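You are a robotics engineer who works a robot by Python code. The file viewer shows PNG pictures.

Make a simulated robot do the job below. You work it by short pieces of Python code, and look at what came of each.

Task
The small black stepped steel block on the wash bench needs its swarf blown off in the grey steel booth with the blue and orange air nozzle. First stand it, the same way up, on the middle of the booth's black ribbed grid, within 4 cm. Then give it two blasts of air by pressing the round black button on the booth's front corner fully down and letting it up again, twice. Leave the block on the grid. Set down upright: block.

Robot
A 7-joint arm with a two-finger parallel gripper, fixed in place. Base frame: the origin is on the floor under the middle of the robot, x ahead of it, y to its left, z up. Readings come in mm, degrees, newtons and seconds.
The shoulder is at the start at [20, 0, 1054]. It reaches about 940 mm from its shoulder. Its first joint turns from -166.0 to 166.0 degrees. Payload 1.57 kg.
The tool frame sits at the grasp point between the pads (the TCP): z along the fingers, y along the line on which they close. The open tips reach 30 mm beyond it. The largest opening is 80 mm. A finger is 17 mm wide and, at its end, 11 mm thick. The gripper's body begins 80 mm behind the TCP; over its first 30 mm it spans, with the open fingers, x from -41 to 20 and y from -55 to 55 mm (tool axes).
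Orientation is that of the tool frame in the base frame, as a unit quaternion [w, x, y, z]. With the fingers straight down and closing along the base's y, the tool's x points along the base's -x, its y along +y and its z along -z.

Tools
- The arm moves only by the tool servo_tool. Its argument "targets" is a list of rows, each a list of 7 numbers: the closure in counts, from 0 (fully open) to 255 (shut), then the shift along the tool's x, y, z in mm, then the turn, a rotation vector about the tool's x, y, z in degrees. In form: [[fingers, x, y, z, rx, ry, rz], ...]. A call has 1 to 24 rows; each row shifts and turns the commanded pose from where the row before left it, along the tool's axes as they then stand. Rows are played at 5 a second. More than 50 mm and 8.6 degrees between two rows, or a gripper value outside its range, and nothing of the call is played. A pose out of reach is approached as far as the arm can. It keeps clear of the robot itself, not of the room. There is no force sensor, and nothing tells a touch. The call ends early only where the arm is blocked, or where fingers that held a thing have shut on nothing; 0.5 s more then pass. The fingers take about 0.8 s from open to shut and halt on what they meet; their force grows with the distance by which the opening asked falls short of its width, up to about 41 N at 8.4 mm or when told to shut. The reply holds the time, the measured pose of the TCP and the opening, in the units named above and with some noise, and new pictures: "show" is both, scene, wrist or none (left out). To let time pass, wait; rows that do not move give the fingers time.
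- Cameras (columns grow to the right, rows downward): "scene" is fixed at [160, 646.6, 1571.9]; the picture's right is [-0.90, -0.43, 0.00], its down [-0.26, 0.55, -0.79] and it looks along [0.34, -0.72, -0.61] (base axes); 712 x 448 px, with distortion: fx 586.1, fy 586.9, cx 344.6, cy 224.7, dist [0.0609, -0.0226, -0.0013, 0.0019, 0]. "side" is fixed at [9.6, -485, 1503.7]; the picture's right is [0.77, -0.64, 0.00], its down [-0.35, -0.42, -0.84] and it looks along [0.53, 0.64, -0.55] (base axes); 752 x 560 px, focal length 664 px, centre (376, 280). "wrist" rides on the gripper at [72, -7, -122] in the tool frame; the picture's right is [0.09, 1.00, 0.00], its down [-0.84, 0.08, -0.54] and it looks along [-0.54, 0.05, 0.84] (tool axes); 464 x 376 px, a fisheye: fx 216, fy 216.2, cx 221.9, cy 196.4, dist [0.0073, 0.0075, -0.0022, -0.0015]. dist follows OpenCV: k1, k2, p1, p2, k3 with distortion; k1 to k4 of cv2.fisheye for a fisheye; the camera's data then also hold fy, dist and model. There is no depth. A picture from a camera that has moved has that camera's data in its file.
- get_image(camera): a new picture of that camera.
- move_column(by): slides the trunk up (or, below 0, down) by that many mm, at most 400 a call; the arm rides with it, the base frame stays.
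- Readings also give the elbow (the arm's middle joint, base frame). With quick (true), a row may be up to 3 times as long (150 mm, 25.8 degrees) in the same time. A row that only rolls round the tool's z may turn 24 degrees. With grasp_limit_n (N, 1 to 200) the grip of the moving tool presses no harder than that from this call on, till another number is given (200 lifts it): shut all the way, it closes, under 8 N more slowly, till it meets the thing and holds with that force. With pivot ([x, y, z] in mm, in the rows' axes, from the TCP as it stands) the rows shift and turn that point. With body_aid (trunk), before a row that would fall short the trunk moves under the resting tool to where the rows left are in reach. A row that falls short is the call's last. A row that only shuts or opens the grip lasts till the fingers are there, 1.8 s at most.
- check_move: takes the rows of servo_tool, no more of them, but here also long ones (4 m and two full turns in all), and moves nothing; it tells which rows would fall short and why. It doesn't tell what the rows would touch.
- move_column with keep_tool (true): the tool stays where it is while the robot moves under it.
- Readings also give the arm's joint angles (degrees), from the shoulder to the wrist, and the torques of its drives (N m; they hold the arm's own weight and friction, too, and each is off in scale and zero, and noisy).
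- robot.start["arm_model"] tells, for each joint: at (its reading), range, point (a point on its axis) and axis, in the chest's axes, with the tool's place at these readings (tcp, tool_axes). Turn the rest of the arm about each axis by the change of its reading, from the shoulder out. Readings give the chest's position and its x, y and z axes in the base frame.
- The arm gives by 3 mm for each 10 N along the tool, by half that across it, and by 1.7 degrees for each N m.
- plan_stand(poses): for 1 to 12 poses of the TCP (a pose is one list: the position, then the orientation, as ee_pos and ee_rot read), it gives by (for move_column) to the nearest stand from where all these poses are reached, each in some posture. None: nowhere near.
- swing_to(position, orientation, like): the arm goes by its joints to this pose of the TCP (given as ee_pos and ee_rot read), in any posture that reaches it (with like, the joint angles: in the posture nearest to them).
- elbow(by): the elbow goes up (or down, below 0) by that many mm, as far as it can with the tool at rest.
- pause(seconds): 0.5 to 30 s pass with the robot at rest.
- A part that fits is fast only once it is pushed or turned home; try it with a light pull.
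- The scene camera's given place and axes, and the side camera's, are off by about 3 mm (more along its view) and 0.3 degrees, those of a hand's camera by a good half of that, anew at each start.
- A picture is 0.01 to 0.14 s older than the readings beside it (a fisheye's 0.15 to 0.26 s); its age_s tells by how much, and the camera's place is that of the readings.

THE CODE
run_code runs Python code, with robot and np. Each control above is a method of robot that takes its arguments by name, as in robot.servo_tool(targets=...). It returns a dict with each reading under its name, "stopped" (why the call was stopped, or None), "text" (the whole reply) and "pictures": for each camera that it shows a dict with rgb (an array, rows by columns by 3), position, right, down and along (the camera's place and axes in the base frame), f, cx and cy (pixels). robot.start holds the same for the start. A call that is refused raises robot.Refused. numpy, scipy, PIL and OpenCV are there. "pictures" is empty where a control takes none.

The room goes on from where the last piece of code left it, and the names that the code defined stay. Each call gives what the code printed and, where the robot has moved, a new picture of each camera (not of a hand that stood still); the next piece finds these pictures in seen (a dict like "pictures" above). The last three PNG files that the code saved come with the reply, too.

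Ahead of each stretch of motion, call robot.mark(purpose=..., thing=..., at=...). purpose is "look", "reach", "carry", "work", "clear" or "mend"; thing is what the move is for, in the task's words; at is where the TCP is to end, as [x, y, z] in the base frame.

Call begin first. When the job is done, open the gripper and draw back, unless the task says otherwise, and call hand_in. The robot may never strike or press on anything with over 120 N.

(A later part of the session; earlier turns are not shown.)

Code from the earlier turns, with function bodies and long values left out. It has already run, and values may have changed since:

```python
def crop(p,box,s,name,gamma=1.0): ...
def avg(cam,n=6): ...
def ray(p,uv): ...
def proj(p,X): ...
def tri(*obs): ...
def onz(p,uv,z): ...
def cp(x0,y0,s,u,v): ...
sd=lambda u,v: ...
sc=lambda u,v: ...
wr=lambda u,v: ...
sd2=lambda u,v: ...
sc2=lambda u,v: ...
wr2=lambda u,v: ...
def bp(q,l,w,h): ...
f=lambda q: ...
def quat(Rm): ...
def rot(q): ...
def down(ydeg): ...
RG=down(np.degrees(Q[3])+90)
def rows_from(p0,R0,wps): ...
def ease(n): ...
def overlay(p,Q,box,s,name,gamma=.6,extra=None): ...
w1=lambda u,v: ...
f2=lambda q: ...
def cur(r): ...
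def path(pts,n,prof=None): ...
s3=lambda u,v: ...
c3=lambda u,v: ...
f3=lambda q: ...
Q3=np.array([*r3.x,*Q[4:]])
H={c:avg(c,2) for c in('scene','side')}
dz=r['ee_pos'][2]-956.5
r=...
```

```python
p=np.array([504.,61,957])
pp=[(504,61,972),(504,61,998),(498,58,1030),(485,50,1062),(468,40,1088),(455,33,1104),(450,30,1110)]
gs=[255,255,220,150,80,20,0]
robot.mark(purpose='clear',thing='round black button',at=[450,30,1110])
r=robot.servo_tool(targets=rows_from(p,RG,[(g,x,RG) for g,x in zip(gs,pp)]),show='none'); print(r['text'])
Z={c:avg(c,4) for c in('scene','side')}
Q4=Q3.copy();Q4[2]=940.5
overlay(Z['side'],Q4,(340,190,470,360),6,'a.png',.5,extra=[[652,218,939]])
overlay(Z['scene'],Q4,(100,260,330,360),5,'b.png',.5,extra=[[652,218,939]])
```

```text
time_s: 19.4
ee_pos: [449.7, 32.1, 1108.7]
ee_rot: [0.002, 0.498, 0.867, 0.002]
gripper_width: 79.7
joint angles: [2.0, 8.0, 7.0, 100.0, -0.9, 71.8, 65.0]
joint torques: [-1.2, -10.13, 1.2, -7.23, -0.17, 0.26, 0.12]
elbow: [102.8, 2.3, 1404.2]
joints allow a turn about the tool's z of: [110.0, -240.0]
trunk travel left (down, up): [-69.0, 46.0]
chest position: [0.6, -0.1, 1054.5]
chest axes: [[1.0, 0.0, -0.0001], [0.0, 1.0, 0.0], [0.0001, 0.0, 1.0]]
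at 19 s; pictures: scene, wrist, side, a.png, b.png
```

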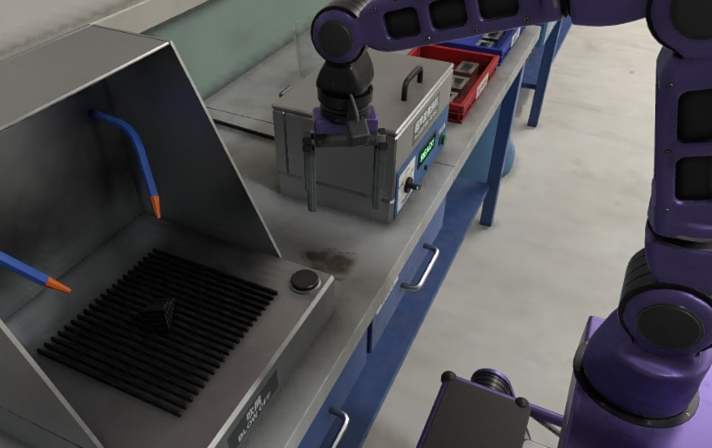

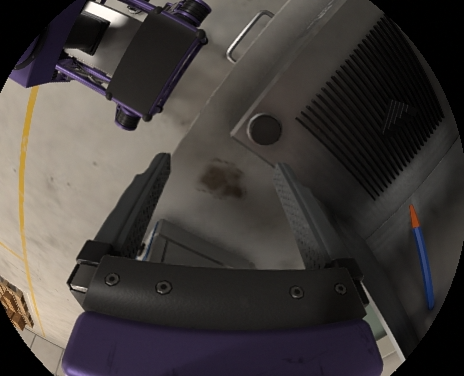

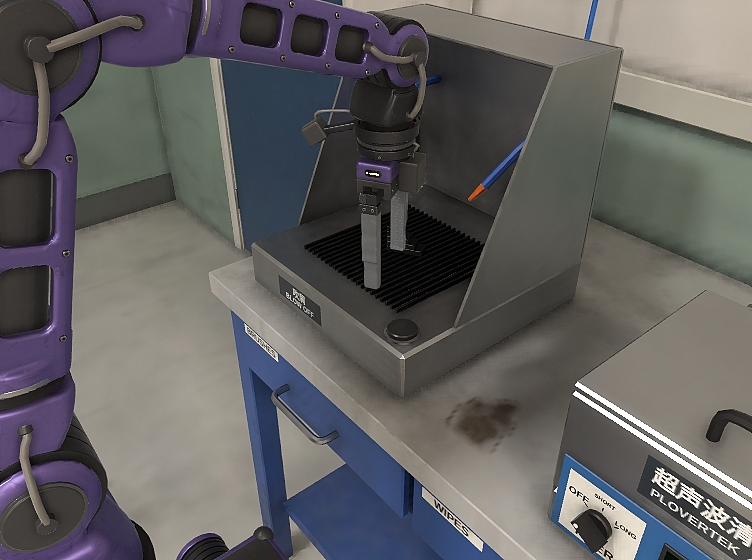

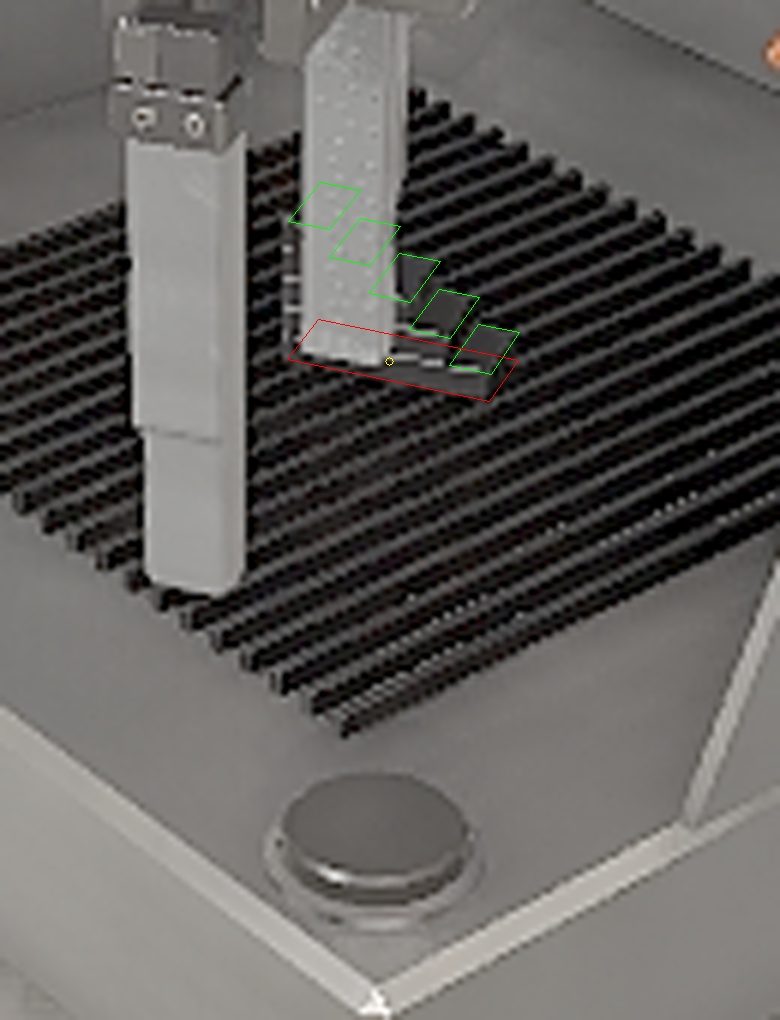

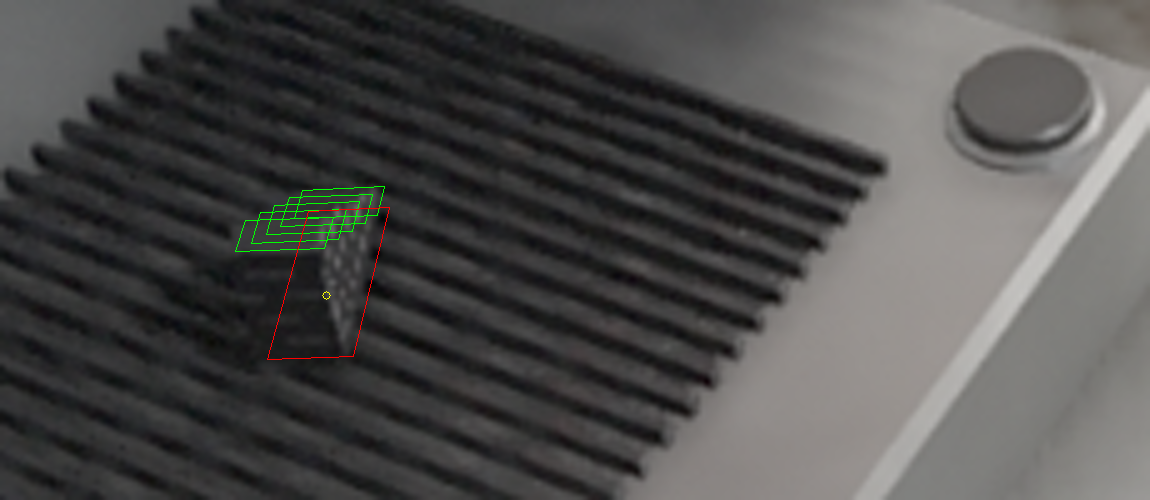

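Request:
hand_in()

```text
Handed in.
```

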